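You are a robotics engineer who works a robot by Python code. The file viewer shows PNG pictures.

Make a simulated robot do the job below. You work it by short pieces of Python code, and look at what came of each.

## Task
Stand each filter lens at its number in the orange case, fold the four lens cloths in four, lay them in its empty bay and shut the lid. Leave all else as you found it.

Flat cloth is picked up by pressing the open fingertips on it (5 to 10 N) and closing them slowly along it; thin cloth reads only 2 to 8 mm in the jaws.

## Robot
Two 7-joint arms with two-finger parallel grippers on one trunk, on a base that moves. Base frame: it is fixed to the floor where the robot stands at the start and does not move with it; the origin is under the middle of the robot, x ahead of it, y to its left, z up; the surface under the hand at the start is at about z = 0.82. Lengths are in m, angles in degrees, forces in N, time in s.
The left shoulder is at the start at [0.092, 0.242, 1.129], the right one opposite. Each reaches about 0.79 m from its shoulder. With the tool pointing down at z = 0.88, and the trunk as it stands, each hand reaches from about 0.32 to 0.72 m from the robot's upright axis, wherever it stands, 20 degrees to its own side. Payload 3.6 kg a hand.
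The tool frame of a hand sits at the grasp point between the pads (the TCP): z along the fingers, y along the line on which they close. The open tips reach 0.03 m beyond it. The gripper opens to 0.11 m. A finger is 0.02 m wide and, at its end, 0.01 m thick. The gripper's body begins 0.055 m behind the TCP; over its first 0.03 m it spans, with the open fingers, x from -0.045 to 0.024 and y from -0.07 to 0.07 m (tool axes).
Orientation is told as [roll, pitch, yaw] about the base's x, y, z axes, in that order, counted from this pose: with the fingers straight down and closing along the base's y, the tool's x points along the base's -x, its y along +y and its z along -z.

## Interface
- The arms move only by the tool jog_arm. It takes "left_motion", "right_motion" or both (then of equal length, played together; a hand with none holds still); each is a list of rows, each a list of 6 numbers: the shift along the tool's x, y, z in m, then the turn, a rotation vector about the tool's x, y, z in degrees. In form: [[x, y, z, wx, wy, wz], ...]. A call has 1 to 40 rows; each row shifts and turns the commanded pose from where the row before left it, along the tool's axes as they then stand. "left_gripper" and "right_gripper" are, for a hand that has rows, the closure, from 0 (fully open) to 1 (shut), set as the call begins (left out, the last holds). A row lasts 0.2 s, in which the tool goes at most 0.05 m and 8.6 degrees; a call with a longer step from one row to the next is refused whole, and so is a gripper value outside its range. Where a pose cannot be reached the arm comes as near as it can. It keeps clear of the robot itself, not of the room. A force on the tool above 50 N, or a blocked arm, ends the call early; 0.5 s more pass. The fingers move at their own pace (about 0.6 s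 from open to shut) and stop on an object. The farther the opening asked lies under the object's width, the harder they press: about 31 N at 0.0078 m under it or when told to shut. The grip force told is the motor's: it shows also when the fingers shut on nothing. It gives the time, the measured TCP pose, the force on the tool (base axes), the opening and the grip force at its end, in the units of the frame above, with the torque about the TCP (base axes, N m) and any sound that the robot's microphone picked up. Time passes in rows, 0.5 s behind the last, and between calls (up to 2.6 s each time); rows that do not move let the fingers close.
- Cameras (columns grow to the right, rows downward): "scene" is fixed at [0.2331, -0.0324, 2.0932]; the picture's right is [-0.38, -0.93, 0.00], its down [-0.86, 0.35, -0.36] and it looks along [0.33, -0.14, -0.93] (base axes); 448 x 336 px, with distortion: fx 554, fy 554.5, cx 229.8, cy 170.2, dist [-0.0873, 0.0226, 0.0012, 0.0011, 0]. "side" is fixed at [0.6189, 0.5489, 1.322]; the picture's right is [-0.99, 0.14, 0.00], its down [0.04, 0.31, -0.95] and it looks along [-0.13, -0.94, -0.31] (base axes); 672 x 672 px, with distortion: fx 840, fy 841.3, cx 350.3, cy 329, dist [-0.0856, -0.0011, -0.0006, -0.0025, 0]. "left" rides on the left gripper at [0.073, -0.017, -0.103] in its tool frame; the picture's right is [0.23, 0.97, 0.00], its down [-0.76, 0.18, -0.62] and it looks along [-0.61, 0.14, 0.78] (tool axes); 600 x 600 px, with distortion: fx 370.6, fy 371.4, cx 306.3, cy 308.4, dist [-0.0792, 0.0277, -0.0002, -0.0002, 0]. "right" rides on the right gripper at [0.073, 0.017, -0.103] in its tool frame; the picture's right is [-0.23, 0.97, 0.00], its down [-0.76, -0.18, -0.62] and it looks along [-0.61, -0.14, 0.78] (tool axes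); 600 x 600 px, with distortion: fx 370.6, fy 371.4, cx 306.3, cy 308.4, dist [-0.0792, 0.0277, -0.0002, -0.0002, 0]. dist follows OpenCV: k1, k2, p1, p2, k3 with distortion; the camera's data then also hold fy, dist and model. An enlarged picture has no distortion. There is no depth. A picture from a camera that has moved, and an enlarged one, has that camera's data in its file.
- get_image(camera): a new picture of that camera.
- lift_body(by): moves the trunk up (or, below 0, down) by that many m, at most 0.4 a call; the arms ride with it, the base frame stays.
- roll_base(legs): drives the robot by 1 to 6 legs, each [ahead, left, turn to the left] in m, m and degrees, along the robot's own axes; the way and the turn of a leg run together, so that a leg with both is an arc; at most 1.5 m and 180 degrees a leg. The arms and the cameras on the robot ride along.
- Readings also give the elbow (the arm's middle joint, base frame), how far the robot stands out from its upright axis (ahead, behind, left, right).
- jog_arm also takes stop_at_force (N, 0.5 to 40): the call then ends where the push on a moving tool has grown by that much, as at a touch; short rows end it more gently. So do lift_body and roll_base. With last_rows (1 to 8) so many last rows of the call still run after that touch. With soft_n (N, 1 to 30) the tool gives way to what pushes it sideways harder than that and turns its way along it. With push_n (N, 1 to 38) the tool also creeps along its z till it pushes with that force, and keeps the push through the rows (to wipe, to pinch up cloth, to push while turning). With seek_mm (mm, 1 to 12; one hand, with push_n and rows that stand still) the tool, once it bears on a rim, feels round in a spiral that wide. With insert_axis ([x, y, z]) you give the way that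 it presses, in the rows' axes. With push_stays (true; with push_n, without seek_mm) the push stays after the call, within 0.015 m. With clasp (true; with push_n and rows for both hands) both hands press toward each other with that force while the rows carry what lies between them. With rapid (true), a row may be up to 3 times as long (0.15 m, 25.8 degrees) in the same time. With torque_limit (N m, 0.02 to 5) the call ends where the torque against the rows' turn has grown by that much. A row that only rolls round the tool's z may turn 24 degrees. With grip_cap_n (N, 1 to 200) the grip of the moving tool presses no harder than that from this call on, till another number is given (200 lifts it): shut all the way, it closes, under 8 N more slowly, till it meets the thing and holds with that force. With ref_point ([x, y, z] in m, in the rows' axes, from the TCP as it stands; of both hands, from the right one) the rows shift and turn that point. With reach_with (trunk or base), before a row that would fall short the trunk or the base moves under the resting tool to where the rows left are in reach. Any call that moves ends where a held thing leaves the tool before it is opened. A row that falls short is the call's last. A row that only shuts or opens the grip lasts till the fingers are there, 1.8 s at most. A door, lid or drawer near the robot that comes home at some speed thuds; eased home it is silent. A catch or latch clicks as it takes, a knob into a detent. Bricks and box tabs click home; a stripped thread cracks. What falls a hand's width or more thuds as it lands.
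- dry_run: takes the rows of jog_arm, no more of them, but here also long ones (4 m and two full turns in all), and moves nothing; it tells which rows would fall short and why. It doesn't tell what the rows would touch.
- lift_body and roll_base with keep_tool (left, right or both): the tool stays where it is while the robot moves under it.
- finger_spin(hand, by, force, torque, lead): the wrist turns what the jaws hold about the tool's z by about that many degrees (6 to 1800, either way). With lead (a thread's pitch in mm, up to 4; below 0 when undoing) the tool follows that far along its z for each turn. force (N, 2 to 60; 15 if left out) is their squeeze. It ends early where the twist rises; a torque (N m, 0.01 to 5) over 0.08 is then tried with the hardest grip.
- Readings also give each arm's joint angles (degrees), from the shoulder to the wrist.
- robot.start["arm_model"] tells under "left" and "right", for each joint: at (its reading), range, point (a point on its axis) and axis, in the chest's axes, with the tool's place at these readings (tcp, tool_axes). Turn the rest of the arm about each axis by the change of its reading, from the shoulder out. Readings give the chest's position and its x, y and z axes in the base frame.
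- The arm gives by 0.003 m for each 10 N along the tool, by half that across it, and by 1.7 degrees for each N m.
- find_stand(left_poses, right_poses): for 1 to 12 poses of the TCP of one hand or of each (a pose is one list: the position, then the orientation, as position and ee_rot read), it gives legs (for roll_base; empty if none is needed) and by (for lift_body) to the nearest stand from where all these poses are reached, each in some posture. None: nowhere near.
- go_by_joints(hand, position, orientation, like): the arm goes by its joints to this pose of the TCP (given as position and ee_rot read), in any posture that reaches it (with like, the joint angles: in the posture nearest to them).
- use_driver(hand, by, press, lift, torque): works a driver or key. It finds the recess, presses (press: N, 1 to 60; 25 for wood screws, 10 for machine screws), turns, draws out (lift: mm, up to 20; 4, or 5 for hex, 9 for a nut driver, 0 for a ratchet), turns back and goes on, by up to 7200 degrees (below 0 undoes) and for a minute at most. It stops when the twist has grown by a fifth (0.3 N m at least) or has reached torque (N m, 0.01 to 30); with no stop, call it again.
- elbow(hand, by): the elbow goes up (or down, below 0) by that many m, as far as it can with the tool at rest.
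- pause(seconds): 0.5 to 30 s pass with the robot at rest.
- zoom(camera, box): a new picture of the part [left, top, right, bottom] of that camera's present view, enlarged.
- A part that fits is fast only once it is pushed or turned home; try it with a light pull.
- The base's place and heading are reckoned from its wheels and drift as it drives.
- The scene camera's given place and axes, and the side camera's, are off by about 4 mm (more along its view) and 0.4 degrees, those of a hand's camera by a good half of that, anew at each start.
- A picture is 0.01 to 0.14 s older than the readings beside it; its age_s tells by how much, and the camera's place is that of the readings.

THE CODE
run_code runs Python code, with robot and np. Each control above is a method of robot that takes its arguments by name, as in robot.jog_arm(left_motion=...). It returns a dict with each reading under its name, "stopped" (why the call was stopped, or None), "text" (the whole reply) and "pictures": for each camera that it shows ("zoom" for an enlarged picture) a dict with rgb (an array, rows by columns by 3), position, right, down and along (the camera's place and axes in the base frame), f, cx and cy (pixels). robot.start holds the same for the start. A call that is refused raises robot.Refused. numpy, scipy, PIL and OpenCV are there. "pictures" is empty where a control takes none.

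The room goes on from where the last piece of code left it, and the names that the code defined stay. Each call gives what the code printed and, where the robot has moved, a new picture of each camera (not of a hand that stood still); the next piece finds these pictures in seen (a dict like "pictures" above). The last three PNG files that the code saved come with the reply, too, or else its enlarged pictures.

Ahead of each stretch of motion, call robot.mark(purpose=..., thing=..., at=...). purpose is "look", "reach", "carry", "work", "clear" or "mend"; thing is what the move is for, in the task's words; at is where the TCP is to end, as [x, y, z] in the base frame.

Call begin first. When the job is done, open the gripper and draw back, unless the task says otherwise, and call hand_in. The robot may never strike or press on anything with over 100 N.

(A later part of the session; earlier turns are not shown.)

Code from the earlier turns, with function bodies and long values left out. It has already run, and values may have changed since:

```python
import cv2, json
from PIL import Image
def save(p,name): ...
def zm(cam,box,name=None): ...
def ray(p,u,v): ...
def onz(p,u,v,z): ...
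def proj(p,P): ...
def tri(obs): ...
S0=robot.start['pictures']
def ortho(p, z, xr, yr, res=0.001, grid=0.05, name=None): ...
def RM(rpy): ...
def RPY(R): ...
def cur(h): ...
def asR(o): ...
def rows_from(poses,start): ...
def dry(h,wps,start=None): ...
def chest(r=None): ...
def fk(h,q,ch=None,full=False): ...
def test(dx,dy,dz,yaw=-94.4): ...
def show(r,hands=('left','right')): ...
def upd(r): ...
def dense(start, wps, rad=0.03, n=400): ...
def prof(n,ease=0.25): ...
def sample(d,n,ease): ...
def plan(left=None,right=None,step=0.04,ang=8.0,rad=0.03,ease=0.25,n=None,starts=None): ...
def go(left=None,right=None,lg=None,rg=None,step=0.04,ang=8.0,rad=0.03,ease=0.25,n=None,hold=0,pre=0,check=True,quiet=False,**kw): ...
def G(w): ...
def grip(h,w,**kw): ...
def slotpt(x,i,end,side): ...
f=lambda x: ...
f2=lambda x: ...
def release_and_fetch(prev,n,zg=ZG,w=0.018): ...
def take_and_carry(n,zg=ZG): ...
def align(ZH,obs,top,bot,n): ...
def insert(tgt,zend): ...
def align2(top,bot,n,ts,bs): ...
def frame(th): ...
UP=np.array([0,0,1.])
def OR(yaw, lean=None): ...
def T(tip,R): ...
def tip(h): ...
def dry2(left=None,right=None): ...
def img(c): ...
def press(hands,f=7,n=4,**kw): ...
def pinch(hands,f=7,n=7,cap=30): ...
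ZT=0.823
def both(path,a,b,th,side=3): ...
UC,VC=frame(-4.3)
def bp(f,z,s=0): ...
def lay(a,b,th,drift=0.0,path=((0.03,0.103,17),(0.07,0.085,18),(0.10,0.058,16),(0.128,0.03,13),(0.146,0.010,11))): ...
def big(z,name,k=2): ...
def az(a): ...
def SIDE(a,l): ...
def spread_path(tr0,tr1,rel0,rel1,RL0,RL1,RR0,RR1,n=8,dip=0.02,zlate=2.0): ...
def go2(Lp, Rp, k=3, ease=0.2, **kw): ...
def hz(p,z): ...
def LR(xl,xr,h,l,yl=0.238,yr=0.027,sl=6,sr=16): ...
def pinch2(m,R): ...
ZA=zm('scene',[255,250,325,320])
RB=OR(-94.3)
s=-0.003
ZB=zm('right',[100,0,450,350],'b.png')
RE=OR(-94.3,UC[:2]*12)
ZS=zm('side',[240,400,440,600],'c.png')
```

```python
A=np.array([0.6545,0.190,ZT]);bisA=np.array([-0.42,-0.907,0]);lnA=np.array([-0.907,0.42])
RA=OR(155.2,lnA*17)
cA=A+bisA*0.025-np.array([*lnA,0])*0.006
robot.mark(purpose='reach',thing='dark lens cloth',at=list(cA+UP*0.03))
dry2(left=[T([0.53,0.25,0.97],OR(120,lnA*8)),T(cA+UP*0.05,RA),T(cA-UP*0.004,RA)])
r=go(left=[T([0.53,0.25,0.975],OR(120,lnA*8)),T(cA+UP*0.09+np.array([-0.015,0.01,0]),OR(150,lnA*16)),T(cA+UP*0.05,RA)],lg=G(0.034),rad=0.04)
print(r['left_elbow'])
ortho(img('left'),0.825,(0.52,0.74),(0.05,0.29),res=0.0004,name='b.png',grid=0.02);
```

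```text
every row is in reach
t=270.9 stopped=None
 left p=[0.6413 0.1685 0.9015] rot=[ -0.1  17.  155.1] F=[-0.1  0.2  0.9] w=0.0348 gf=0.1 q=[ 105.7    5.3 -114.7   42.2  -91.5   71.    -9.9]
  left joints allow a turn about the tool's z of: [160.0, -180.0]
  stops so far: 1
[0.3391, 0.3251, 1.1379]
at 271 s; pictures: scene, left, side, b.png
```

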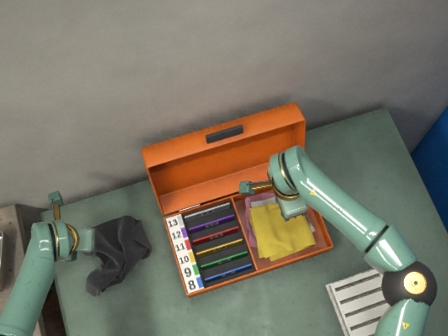

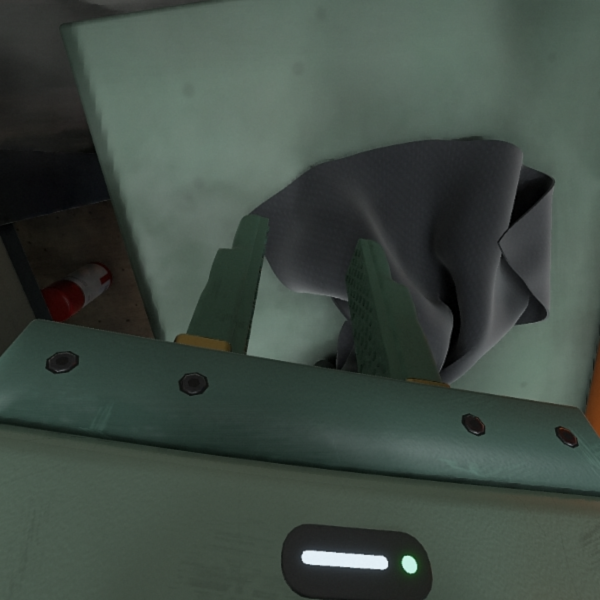

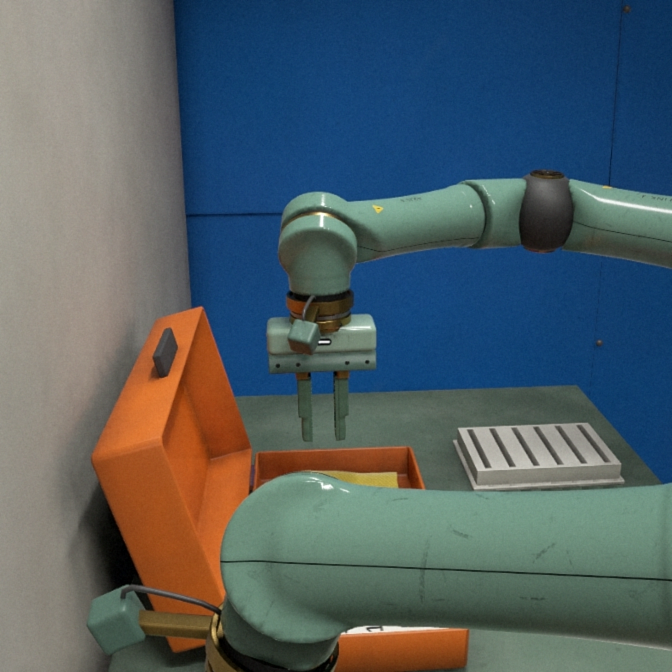

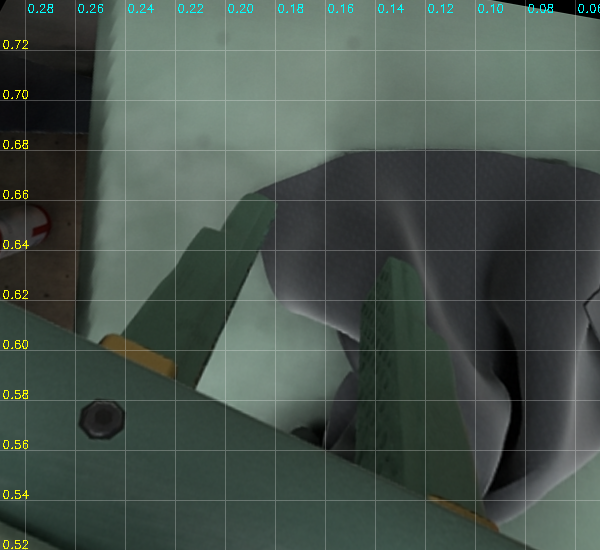

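```python
A=np.array([0.660,0.192,ZT]);cA=A+bisA*0.025-np.array([*lnA,0])*0.005
r=go(left=[T(cA+UP*0.008+np.array([*lnA,0])*0.002,RA)],step=0.015)
robot.mark(purpose='work',thing='dark lens cloth',at=list(cA+UP*0.03))
r=press(['left'],f=7,n=5)
if r['left_ft_force'][2]<4.5: r=press(['left'],n=3)
ZL0=zm('left',[170,110,450,390],'a.png')
r=pinch(['left'],f=7,n=6,cap=25)
ZL=zm('left',[170,110,450,390],'b.png')
```

```text
t=272.3 stopped=None
 left p=[0.6442 0.1715 0.86  ] rot=[ -0.2  17.  155. ] F=[-0.1  0.2  0.3] w=0.0348 gf=0.1 q=[ 100.5    3.6 -114.4   37.1  -91.6   67.7  -11.6]
  left joints allow a turn about the tool's z of: [160.0, -180.0]
  stops so far: 1
t=274.5 stopped=None
 left p=[0.6479 0.1701 0.8509] rot=[ -0.3  17.3 155.3] F=[ 0.6 -0.2  6.2] w=0.0319 gf=0.2 q=[  98.6    1.5 -114.    32.3  -91.1   67.6  -13.7]
  left_mean force: [-0.01, 0.22, 3.47]
  right_mean force: [0.25, -0.23, -0.04]
  left joints allow a turn about the tool's z of: [150.0, -180.0]
  stops so far: 1
t=276.7 stopped=None
 left p=[0.6481 0.1703 0.8508] rot=[ -0.1  17.4 155.4] F=[0.4 0.2 7.8] w=0.0023 gf=30.8 q=[  98.5    1.6 -113.9   32.3  -91.    67.4  -13.7]
  left_mean force: [0.01, 0.52, 7.41]
  right_mean force: [0.19, -0.25, -0.06]
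  left joints allow a turn about the tool's z of: [150.0, -180.0]
  stops so far: 1
at 277 s; pictures: scene, left, side, a.png, b.png
```

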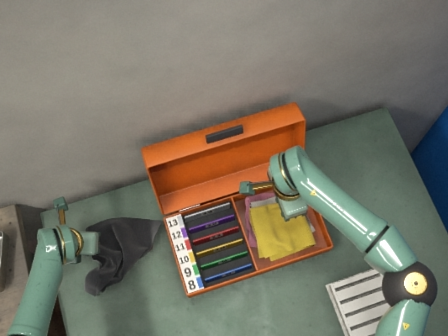

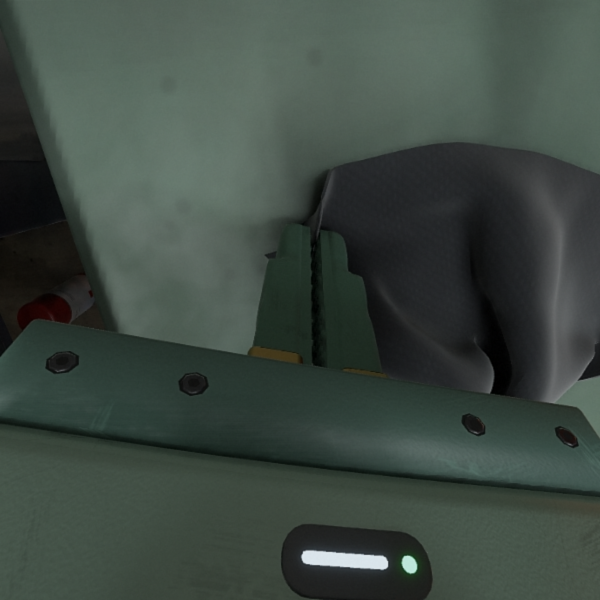

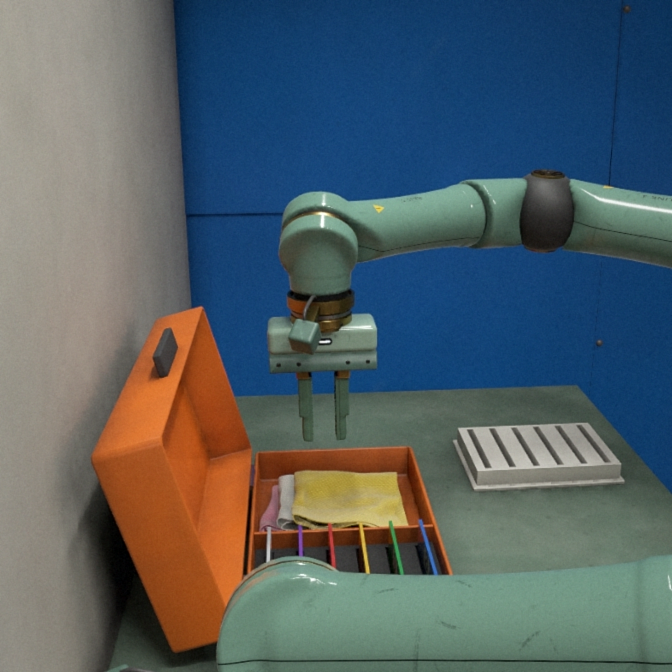

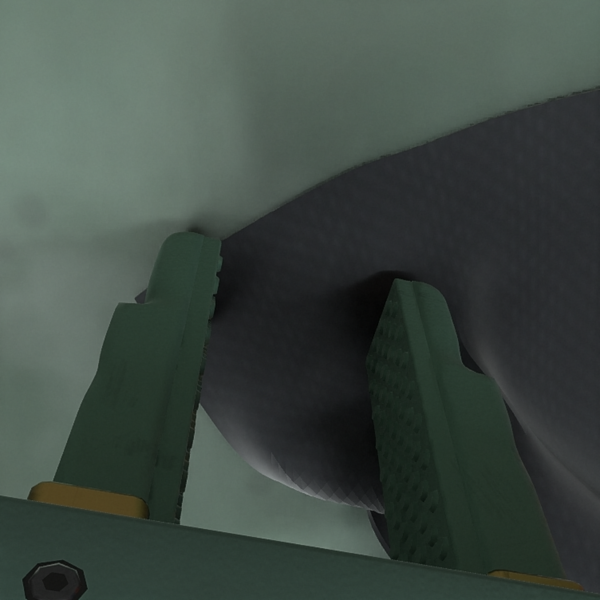

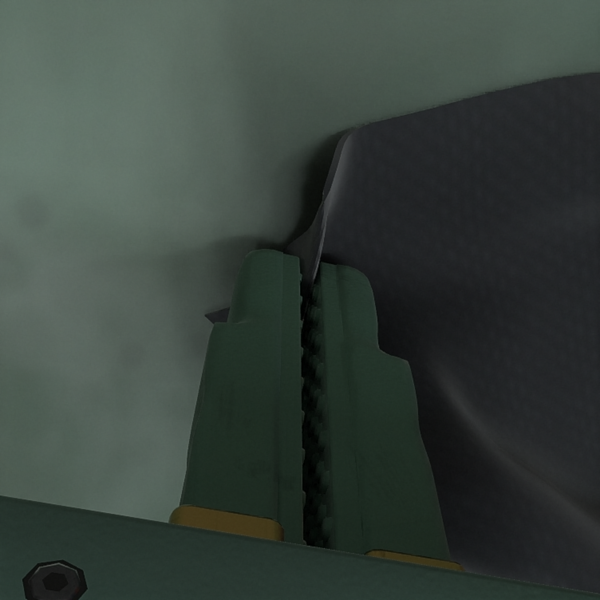

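```python
ZD2=zm('scene',[70,200,180,305]);big(ZD2,'a.png')
print(tip('left'))
```

```text
[0.6563 0.1666 0.8222]
at 277 s; pictures: a.png
```

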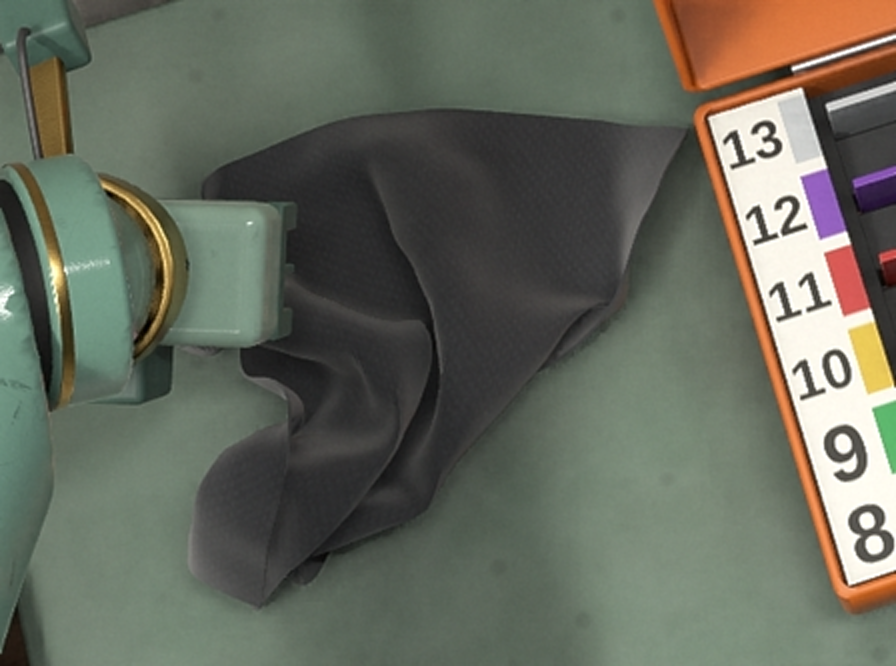

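```python
def campose(h,p,rot):
    R=RM(rot);s=S0[h];p0=np.array(robot.start[h+'_position']);R00=RM(robot.start[h+'_ee_rot'])
    d={k:v for k,v in s.items() if k!='rgb'}
    d['position']=np.array(p)+R@R00.T@(s['position']-p0)
    for k in ['right','down','along']: d[k]=R@R00.T@s[k]
    return d
c1=campose('left',[0.4168,0.0763,1.0572],[0,69.5,65.3]);c2=campose('right',[0.2337,-0.2489,0.9718],[-18.1,3.1,-96.4]);c3=campose('right',[0.3754,-0.2674,1.0071],[-0.1,0.4,-94.4])
o1,d1=ray(c1,596,58);o2,d2=ray(c2,60,315)
t=np.linalg.solve(np.array([d1[:2],-d2[:2]]).T,(o2-o1)[:2]);print('cabinet top corner',o1+d1*t[0],o2+d2*t[1],'floor',onz(c2,218,178,0))
```

```text
cabinet top corner [-0.453  -0.4137  0.93  ] [-0.453  -0.4137  0.7136] floor [-0.4876 -0.3884  0.    ]
at 277 s; pictures: none, as the robot has not moved
```

```python
a0=tip('left')
robot.mark(purpose='carry',thing='dark lens cloth',at=[0.38,0.06,1.25])
Lp=[T(a0+np.array([-0.02,0,0.07]),OR(155,lnA*18)),T([0.60,0.16,1.02],OR(155,lnA*19)),T([0.555,0.15,1.14],OR(155,lnA*20)),T([0.49,0.125,1.205],OR(155,lnA*18)),T([0.43,0.09,1.218],OR(155,lnA*14)),T([0.385,0.06,1.22],OR(155,[-6,9]))]
Rp=[T([0.51,-0.28,0.96],OR(-94)),T([0.47,-0.27,1.0],SIDE(-93,12)),T([0.43,-0.24,1.025],SIDE(-92,28)),T([0.40,-0.2,1.04],SIDE(-91,44)),T([0.385,-0.16,1.045],SIDE(-90,58)),T([0.38,-0.13,1.045],SIDE(-90,70))]
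r=go2(Lp,Rp,k=4.5,ease=0.25)
r=upd(robot.pause(seconds=2))
ZS=zm('side',[470,200,672,660],'c.png')
ZB=zm('right',[120,0,480,300],'b.png')
```

```text
t=282.6 stopped=None
 left p=[0.3845 0.0652 1.249 ] rot=[  6.    8.8 155.1] F=[0. 0. 0.] w=0.0023 gf=30.7 q=[ 151.6    8.7 -102.    75.   -77.7  108.9    4.8]
 right p=[ 0.38   -0.158   1.0541] rot=[ -0.2  69.9 -90. ] F=[1.1 0.  0.4] w=0.0238 gf=0.0 q=[ 85.7  77.9 -73.4 109.5 -47.1  72.8 -96.3]
  left joints allow a turn about the tool's z of: [170.0, -180.0]
  right joints allow a turn about the tool's z of: [270.0, -80.0]
  stops so far: 1
elbows [0.2309, 0.341, 1.363] [0.119, -0.4612, 1.11]
at 286 s; pictures: scene, right, left, side, c.png, b.png
```

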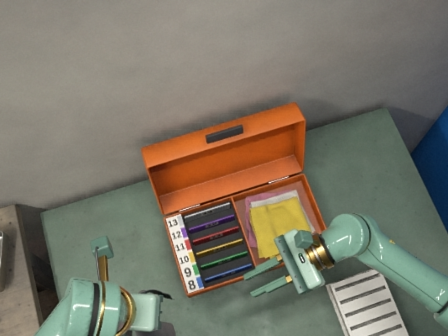

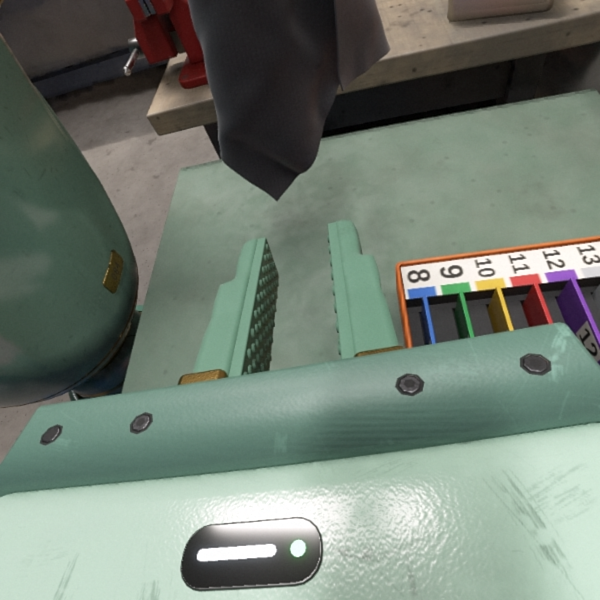

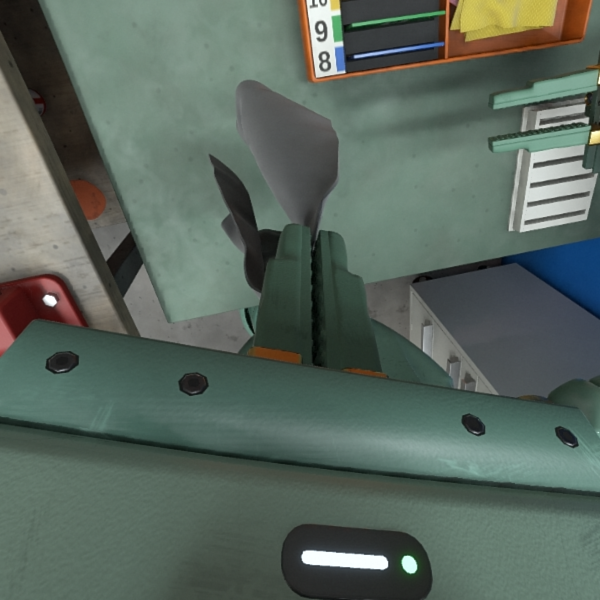

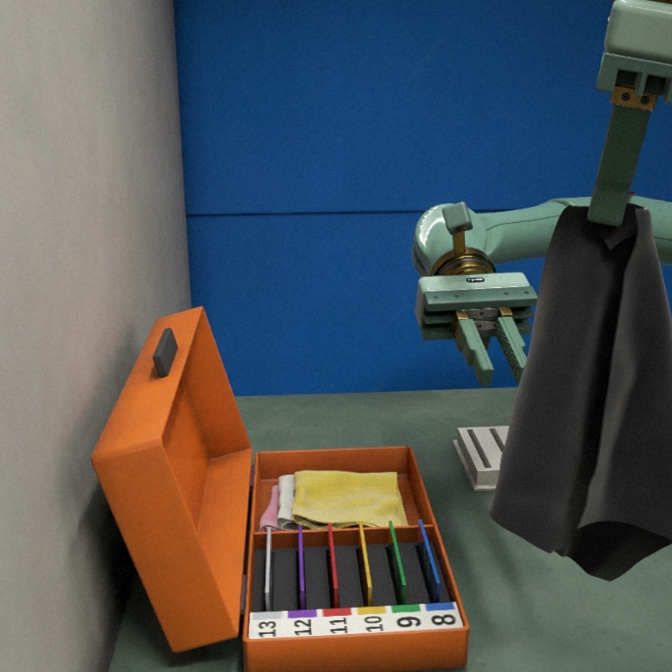

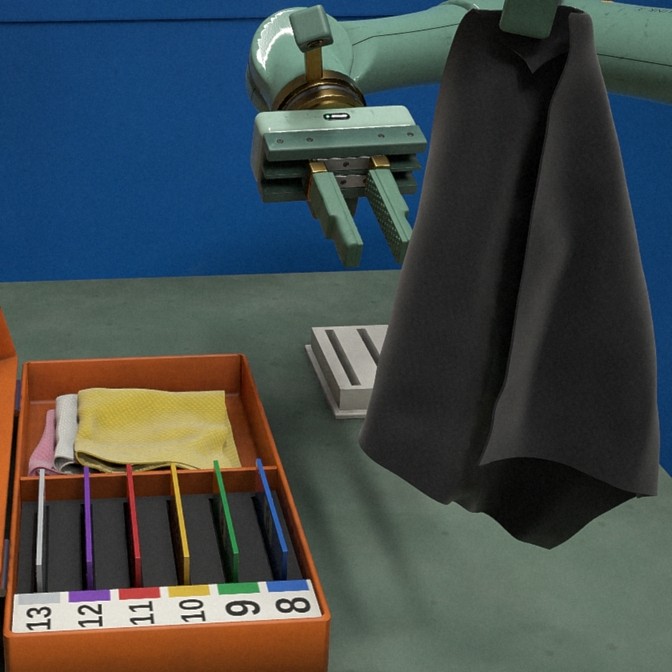

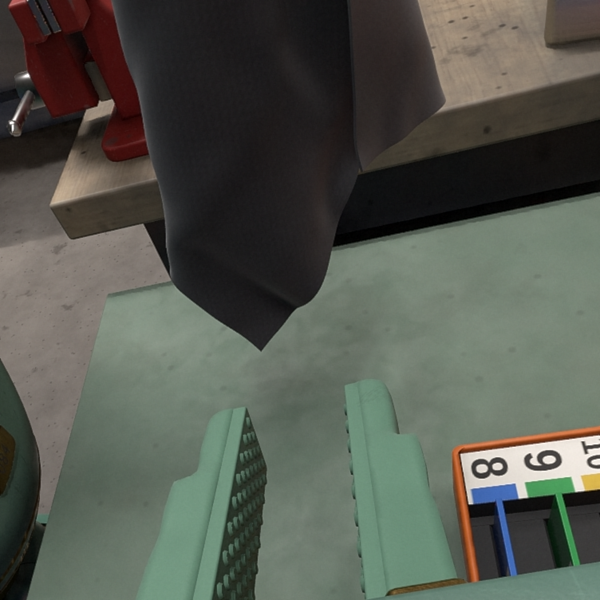

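```python
def bright(z,name,g=0.55):
    Image.fromarray((255*(z['rgb']/255.)**g).astype(np.uint8)).save(name)
ZL=zm('left',[180,60,380,260]);bright(ZL,'a.png')
ZB=zm('right',[270,0,410,140]);bright(ZB,'b.png')
ZS=zm('side',[480,430,660,610]);bright(ZS,'c.png')
```

```text
at 288 s; pictures: a.png, b.png, c.png
```

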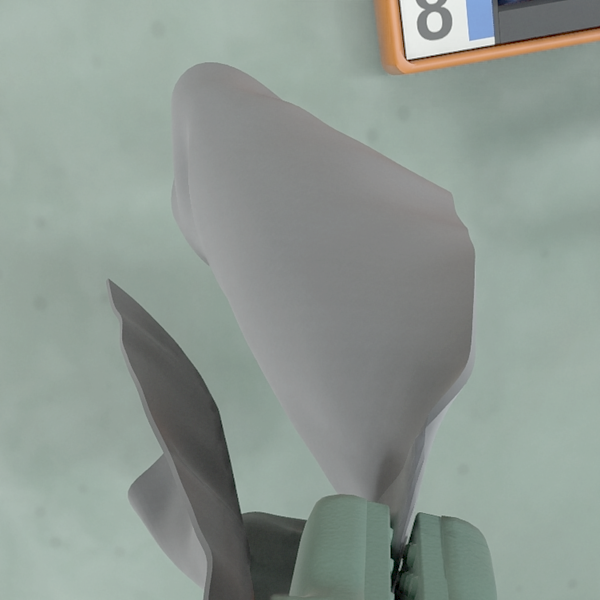

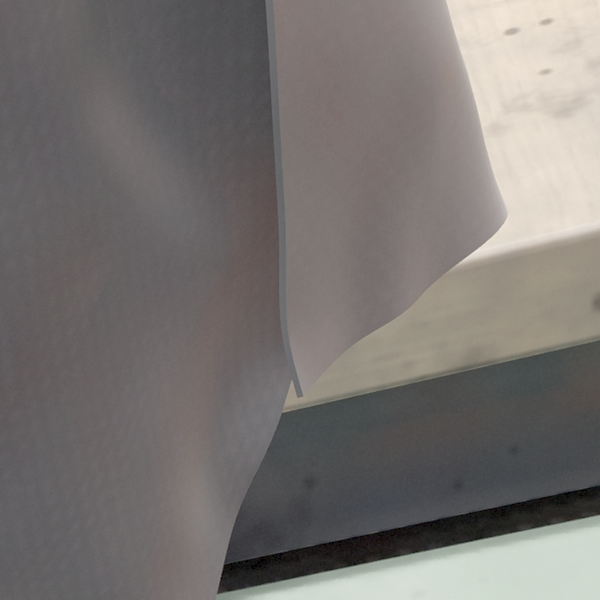

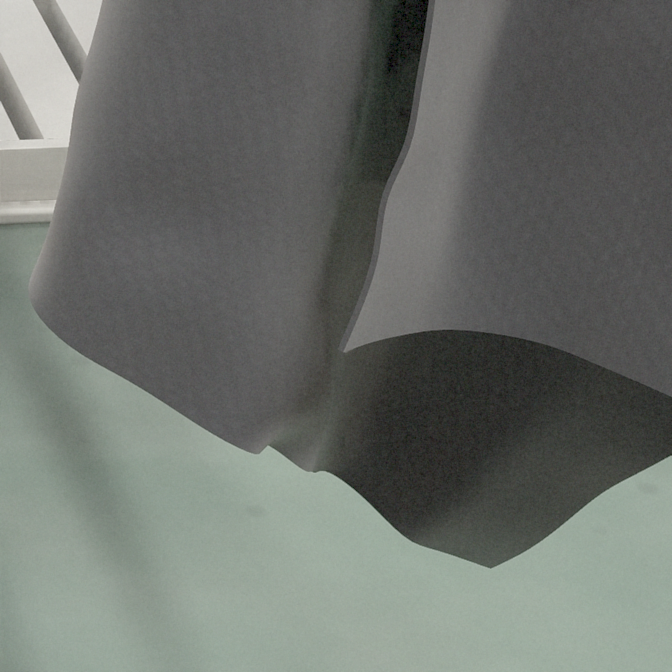

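```python
Bc=tri([(ZL,452,193),(ZB,300,396)]);print('B',Bc)
print('lobe',tri([(ZL,205,63),(ZB,507,213),(ZS,32,300)]))
for u,v in [(400,166),(350,137),(300,108)]:
    best=min(((tri([(ZL,u,v),(ZB,*q)]),q) for q in [(320,372),(340,352),(360,339),(380,328),(400,316),(420,297),(440,275),(460,261),(480,246)]),key=lambda a:a[0][1][0]);print(best)
for u,v in [(456,212),(468,232),(475,260),(472,340)]:
    best=min(((tri([(ZL,u,v),(ZB,*q)]),q) for q in [(290,360),(284,330),(283,280),(281,230),(279,180),(276,120),(273,60),(270,5)]),key=lambda a:a[0][1][0]);print('edge',best)
print('C',tri([(ZL,108,279),(ZS,343,351)]),tip('left'))
```

```text
B (array([0.4104, 0.0059, 1.0298]), [0.0004, 0.0004])
lobe (array([0.4539, 0.0624, 1.0229]), [0.0017, 0.0018, 0.0019])
((array([0.4192, 0.0188, 1.0279]), [0.0005, 0.0005]), (340, 352))
((array([0.4298, 0.0304, 1.025 ]), [0.0002, 0.0002]), (400, 316))
((array([0.439 , 0.0421, 1.0238]), [0.0003, 0.0003]), (440, 275))
edge ((array([0.4126, 0.0141, 1.0766]), [0.0015, 0.0015]), (270, 5))
edge ((array([0.4101, 0.012 , 1.0777]), [0.0039, 0.0039]), (270, 5))
edge ((array([0.4069, 0.0113, 1.0786]), [0.0071, 0.0071]), (270, 5))
edge ((array([0.3982, 0.0146, 1.0803]), [0.0163, 0.0163]), (270, 5))
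C (array([0.4112, 0.1054, 1.0361]), [0.001, 0.001]) [0.3874 0.0603 1.2195]
at 288 s; pictures: none, as the robot has not moved
```

```python
RS=SIDE(-120,72)
gt=np.array([0.4225,0.0245,1.037])
robot.mark(purpose='reach',thing='dark lens cloth',at=list(gt))
r=go(right=[T([0.382,-0.07,1.055],SIDE(-108,71)),T(gt-RS[:,2]*0.046,RS)],step=0.016,ang=4.5,hold=1)
print(r['right_elbow'])
ZL=zm('left',[230,60,430,260]);bright(ZL,'a.png')
ZB=zm('right',[190,110,430,350]);bright(ZB,'b.png')
```

```text
t=290.2 stopped=None
 right p=[ 0.386  -0.0388  1.0608] rot=[   0.7   72.3 -119.2] F=[ 0.6 -0.4  0. ] w=0.0238 gf=0.3 q=[  97.9   71.5  -87.7  137.9 -116.6   21.8   14.6]
  right joints allow a turn about the tool's z of: [230.0, -240.0]
  stops so far: 1
[0.154, -0.4478, 1.1199]
at 290 s; pictures: scene, right, side, a.png, b.png
```

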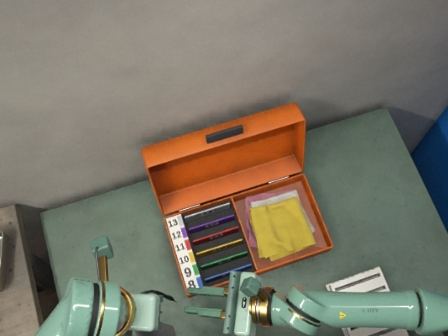

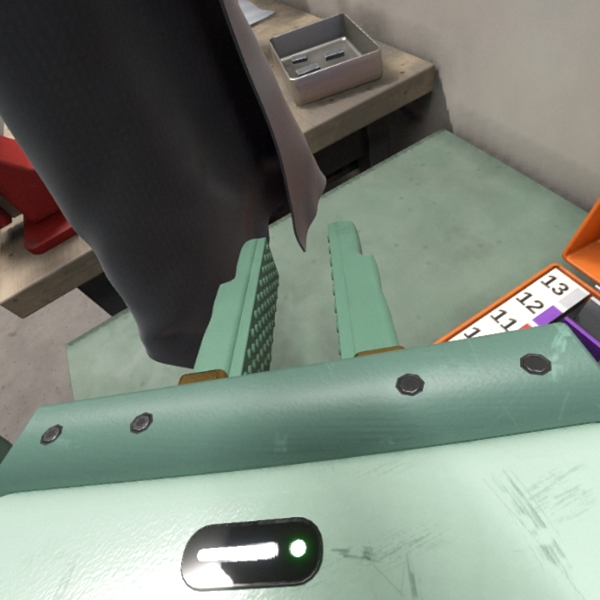

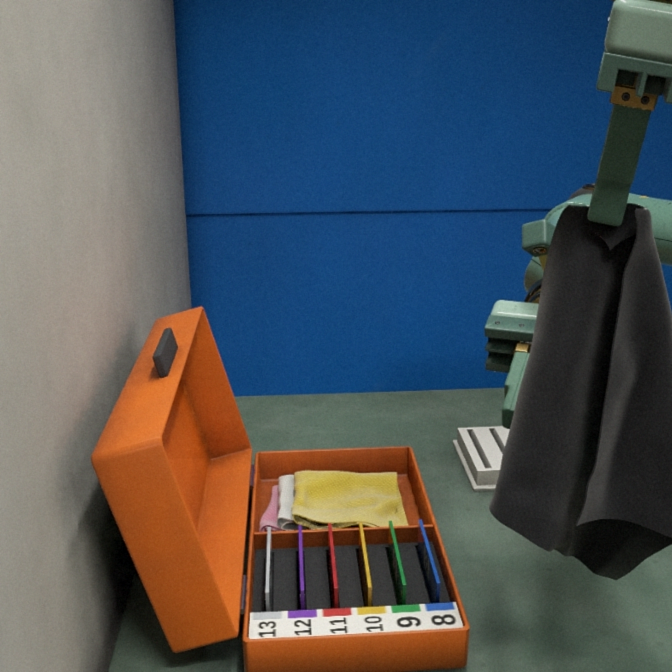

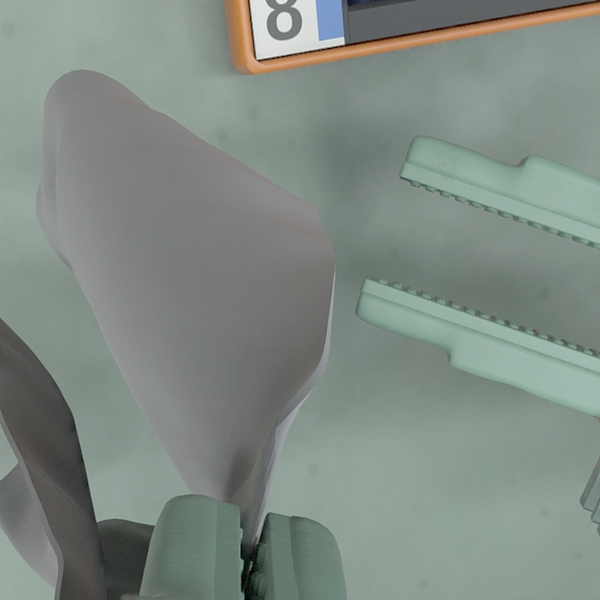

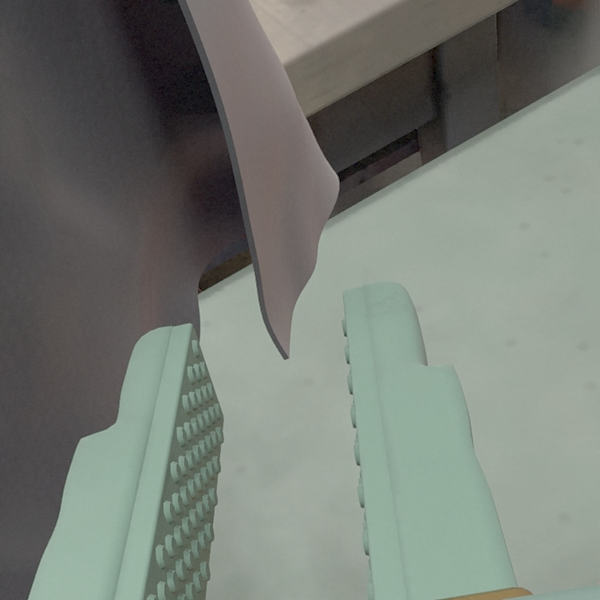

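```python
p,R=cur('right')
Bc=tri([(ZL,318,212),(ZB,287,358)]);bt=R.T@(Bc[0]-p);print(Bc,bt)
assert abs(bt[1])<0.007 and 0.04<bt[2]<0.07
d=np.array([bt[0]+0.012,bt[1]+0.002,bt[2]-0.030+0.021])
print(d)
r=go(right=[(p+R@(d*[0.6,1,0.25]),R),(p+R@d,R)],step=0.012,rad=0.008)
ZB0=zm('right',[190,110,430,350]);bright(ZB0,'a.png')
r=grip('right',0,grip_cap_n=200)
ZB=zm('right',[190,110,430,350]);bright(ZB,'b.png')
ZL=zm('left',[230,60,430,260]);bright(ZL,'c.png')
```

```text
(array([0.405 , 0.0026, 1.0327]), [0.0005, 0.0005]) [-0.013  -0.0042  0.0518]
[-0.001  -0.0022  0.0428]
t=291.6 stopped=None
 right p=[ 0.4042 -0.0023  1.0467] rot=[   0.9   72.2 -119. ] F=[ 0.3 -0.2  0. ] w=0.0238 gf=0.0 q=[  92.5   62.2  -84.8  134.2 -133.    25.4   26.5]
  right joints allow a turn about the tool's z of: [230.0, -240.0]
  stops so far: 1
t=292.6 stopped=None
 right p=[ 0.4042 -0.0024  1.0467] rot=[   0.7   72.2 -119.2] F=[ 0.3 -0.2  0. ] w=0.0020 gf=30.6 q=[  92.5   62.2  -84.8  134.2 -132.9   25.4   26.4]
  left_mean force: [0.11, 0.17, -0.03]
  right_mean force: [0.49, -0.23, 0.05]
  right joints allow a turn about the tool's z of: [230.0, -240.0]
  stops so far: 1
at 293 s; pictures: scene, right, side, a.png, b.png, c.png
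```

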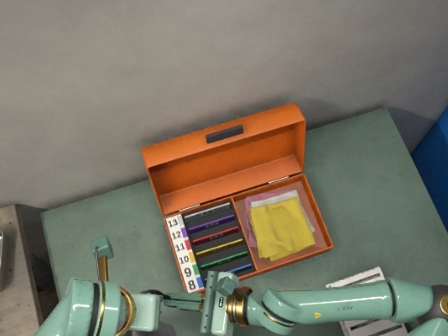

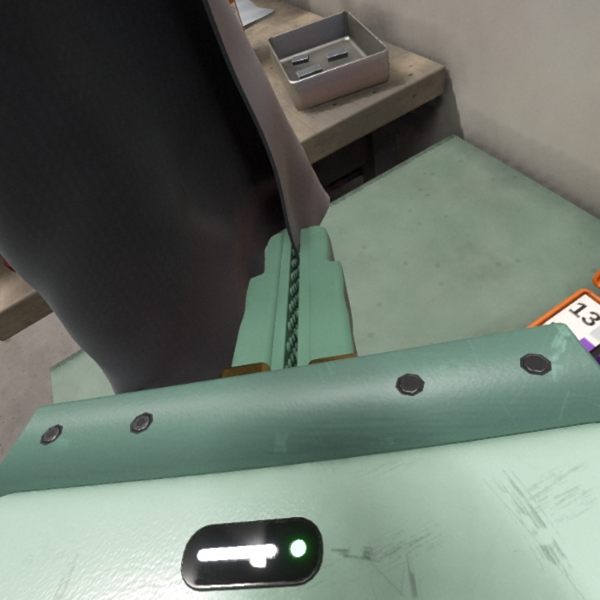

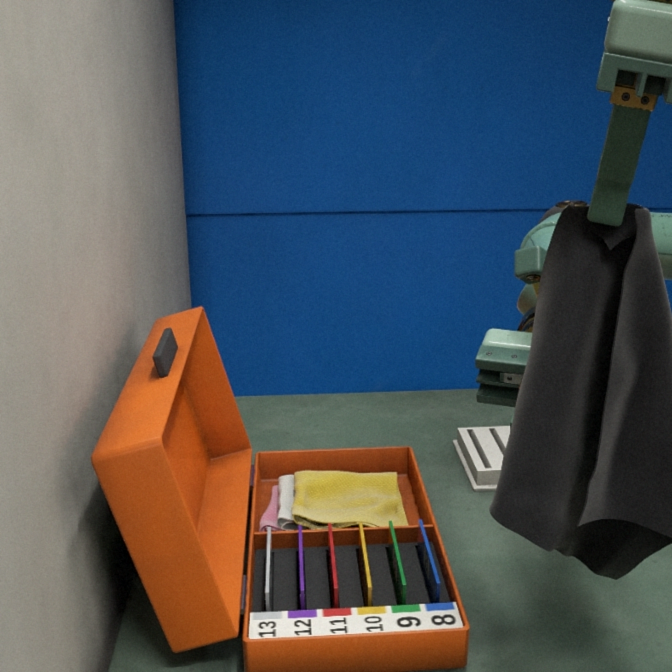

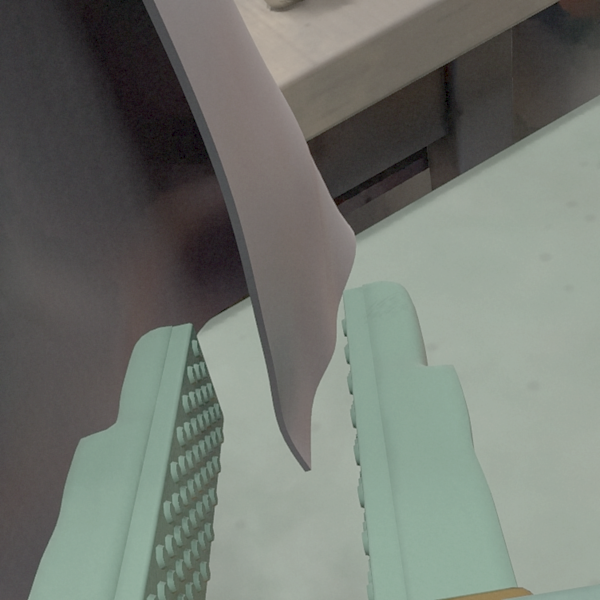

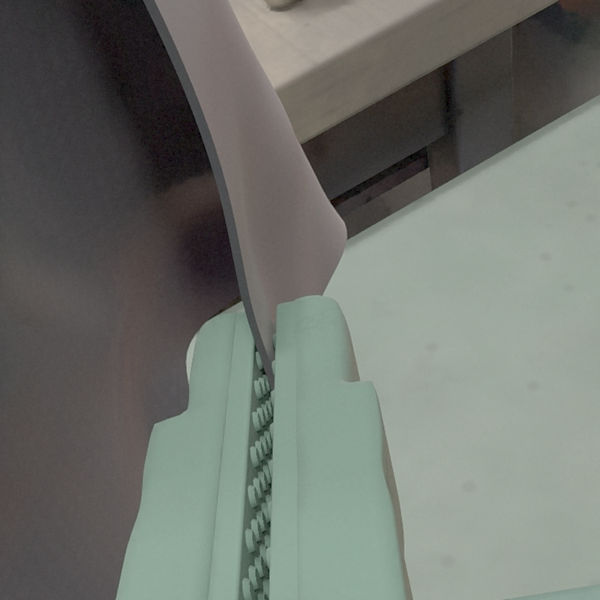

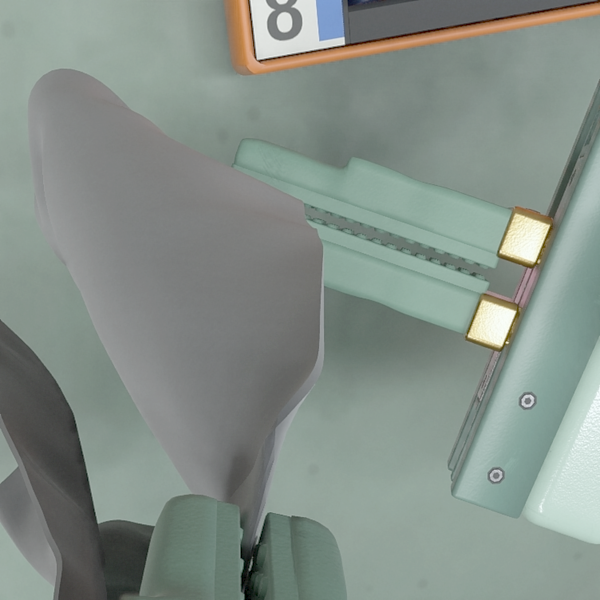

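```python
tl=tip('left');tr=tip('right');rel0=tr-tl;print(rel0,np.linalg.norm(rel0))
THY=-4.0;UY,VY=frame(THY)
Rp,Lp=spread_path(tl,np.array([0.495,0.216,1.115]),rel0,-VY*0.197+UP*0.012,cur('right')[1],OR(THY-90,-VY[:2]*12),cur('left')[1],OR(THY+90,VY[:2]*15),dip=0.012)
robot.mark(purpose='work',thing='dark lens cloth',at=list(Rp[-1][0]))
r=go2(Lp,Rp,k=3)
ZA=zm('scene',[30,230,180,336]);Image.fromarray(cv2.resize((255*(ZA['rgb']/255.)**0.6).astype(np.uint8),None,fx=2,fy=2,interpolation=cv2.INTER_CUBIC)).save('a.png')
ZL=zm('left',[180,0,480,300]);bright(ZL,'b.png')
ZB=zm('right',[150,0,450,300]);bright(ZB,'c.png')
```

```text
[ 0.031  -0.0381 -0.182 ] 0.18849910299554826
t=298.1 stopped=None
 left p=[0.4948 0.2236 1.1442] rot=[ 0.1 15.  86.4] F=[-0.2 -0.9  0.6] w=0.0023 gf=30.9 q=[ 134.3   28.4 -107.5   73.9  -84.5  106.3  -84.2]
 right p=[0.4812 0.0132 1.1563] rot=[  0.3  12.2 -94.3] F=[ 0.2  0.3 -0.2] w=0.0020 gf=30.5 q=[ 135.5   19.  -104.8   73.4  -85.   104.4  -66.1]
  left joints allow a turn about the tool's z of: [80.0, -260.0]
  right joints allow a turn about the tool's z of: [240.0, -100.0]
  stops so far: 1
elbows [0.2709, 0.4461, 1.2782] [0.2818, -0.2359, 1.2942]
at 299 s; pictures: scene, right, left, side, a.png, b.png, c.png
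```

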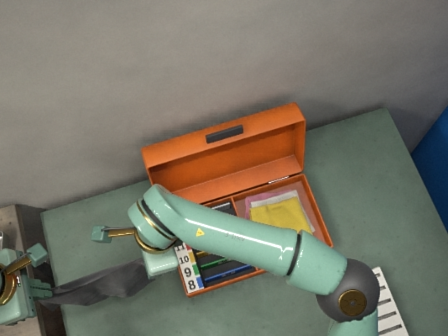

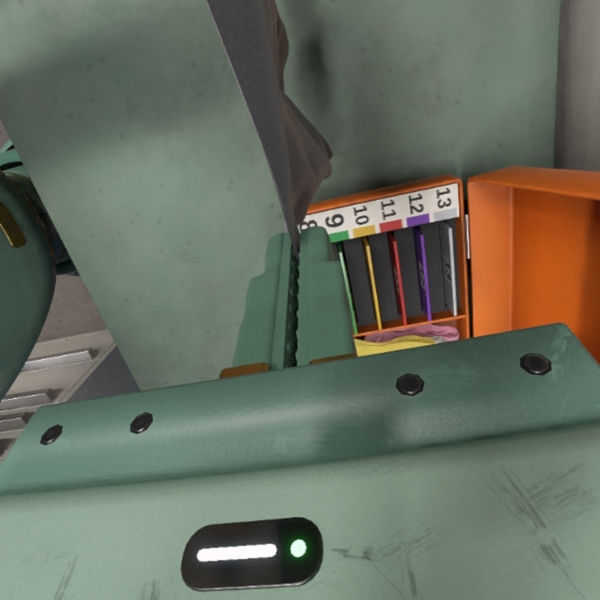

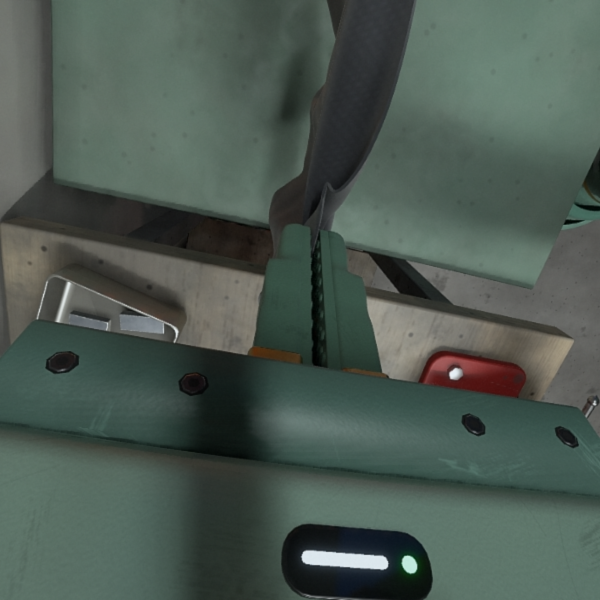

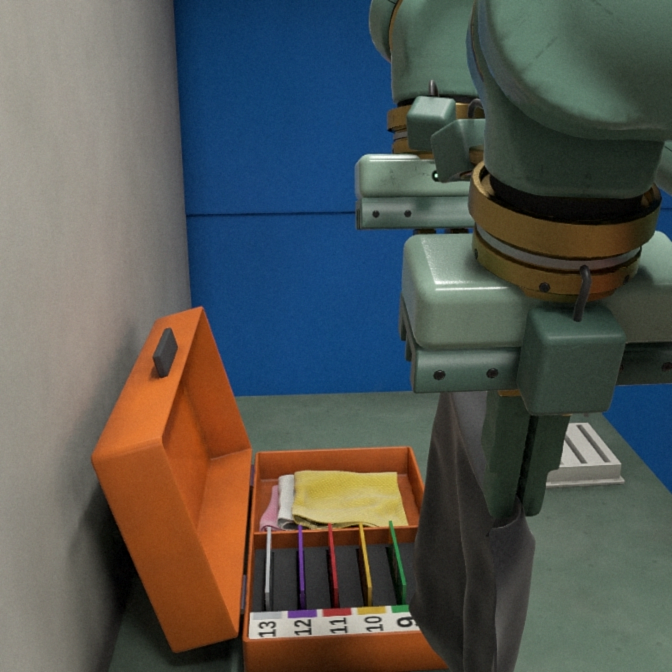

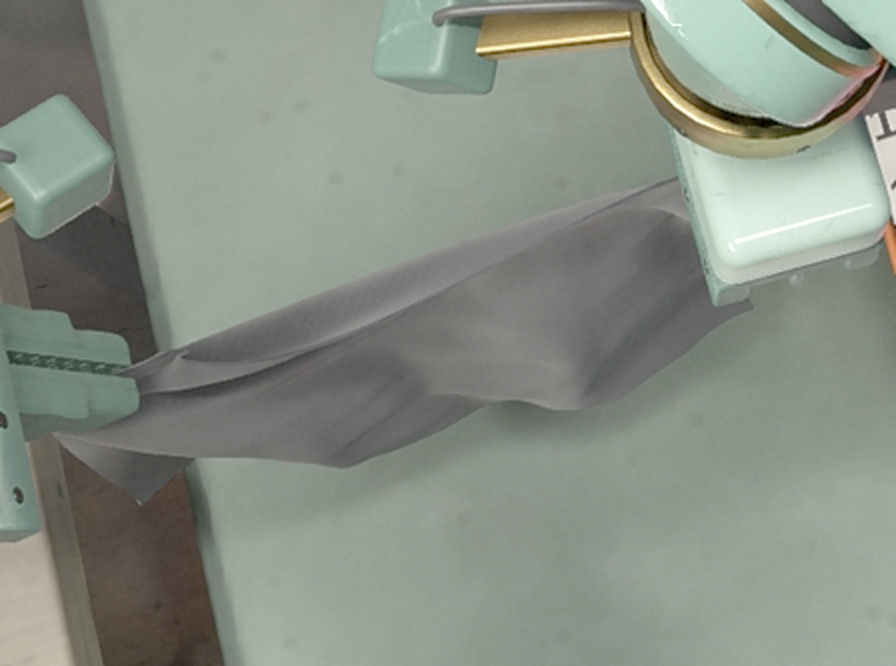

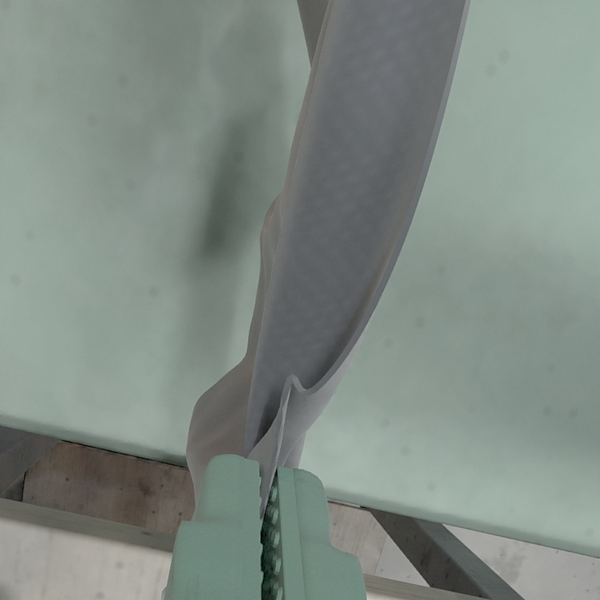

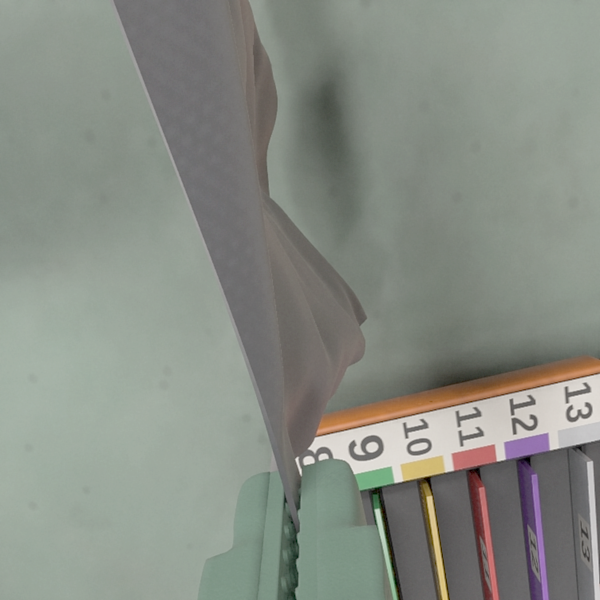

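```python
tl=tip('left');tr=tip('right')
path=[(0.004,0.255,12),(0.014,0.222,11),(0.05,0.198,10),(0.095,0.165,9),(0.14,0.127,8),(0.18,0.093,8),(0.205,0.070,8)]
Lp=[T(hz(tl-UY*b,ZT-0.007+h),OR(THY+90,VY[:2]*(s_+3))) for b,h,s_ in path]
Rp=[T(hz(tr-UY*b,ZT+0.007+h),OR(THY-90,-VY[:2]*s_)) for b,h,s_ in path]
r=go2(Lp,Rp,k=2.6,ease=0.15)
ortho(img('left'),ZT+0.001,(0.2,0.55),(-0.05,0.35),res=0.0006,name='a.png');ortho(img('right'),ZT+0.001,(0.2,0.55),(-0.05,0.35),res=0.0006,name='b.png');
ZA=zm('scene',[60,276,210,336]);big(ZA,'c.png')
```

```text
t=303.6 stopped=None
 left p=[0.291  0.2368 0.9153] rot=[ 0.  11.2 85.9] F=[ 0.  -1.7  0.5] w=0.0023 gf=30.2 q=[ 119.1   50.5 -115.4  137.5 -109.8   74.2  -31.1]
 right p=[0.2755 0.0294 0.9313] rot=[ -0.6   8.  -94. ] F=[ 0.5  1.3 -0.1] w=0.0020 gf=30.3 q=[ 120.7   25.1 -109.8  132.  -106.8   73.4   -2.7]
  left joints allow a turn about the tool's z of: [140.0, -210.0]
  right joints allow a turn about the tool's z of: [210.0, -170.0]
  stops so far: 1
elbows [0.2371, 0.5459, 1.1821] [0.3081, -0.269, 1.2151]
at 304 s; pictures: scene, right, left, side, a.png, b.png, c.png
```

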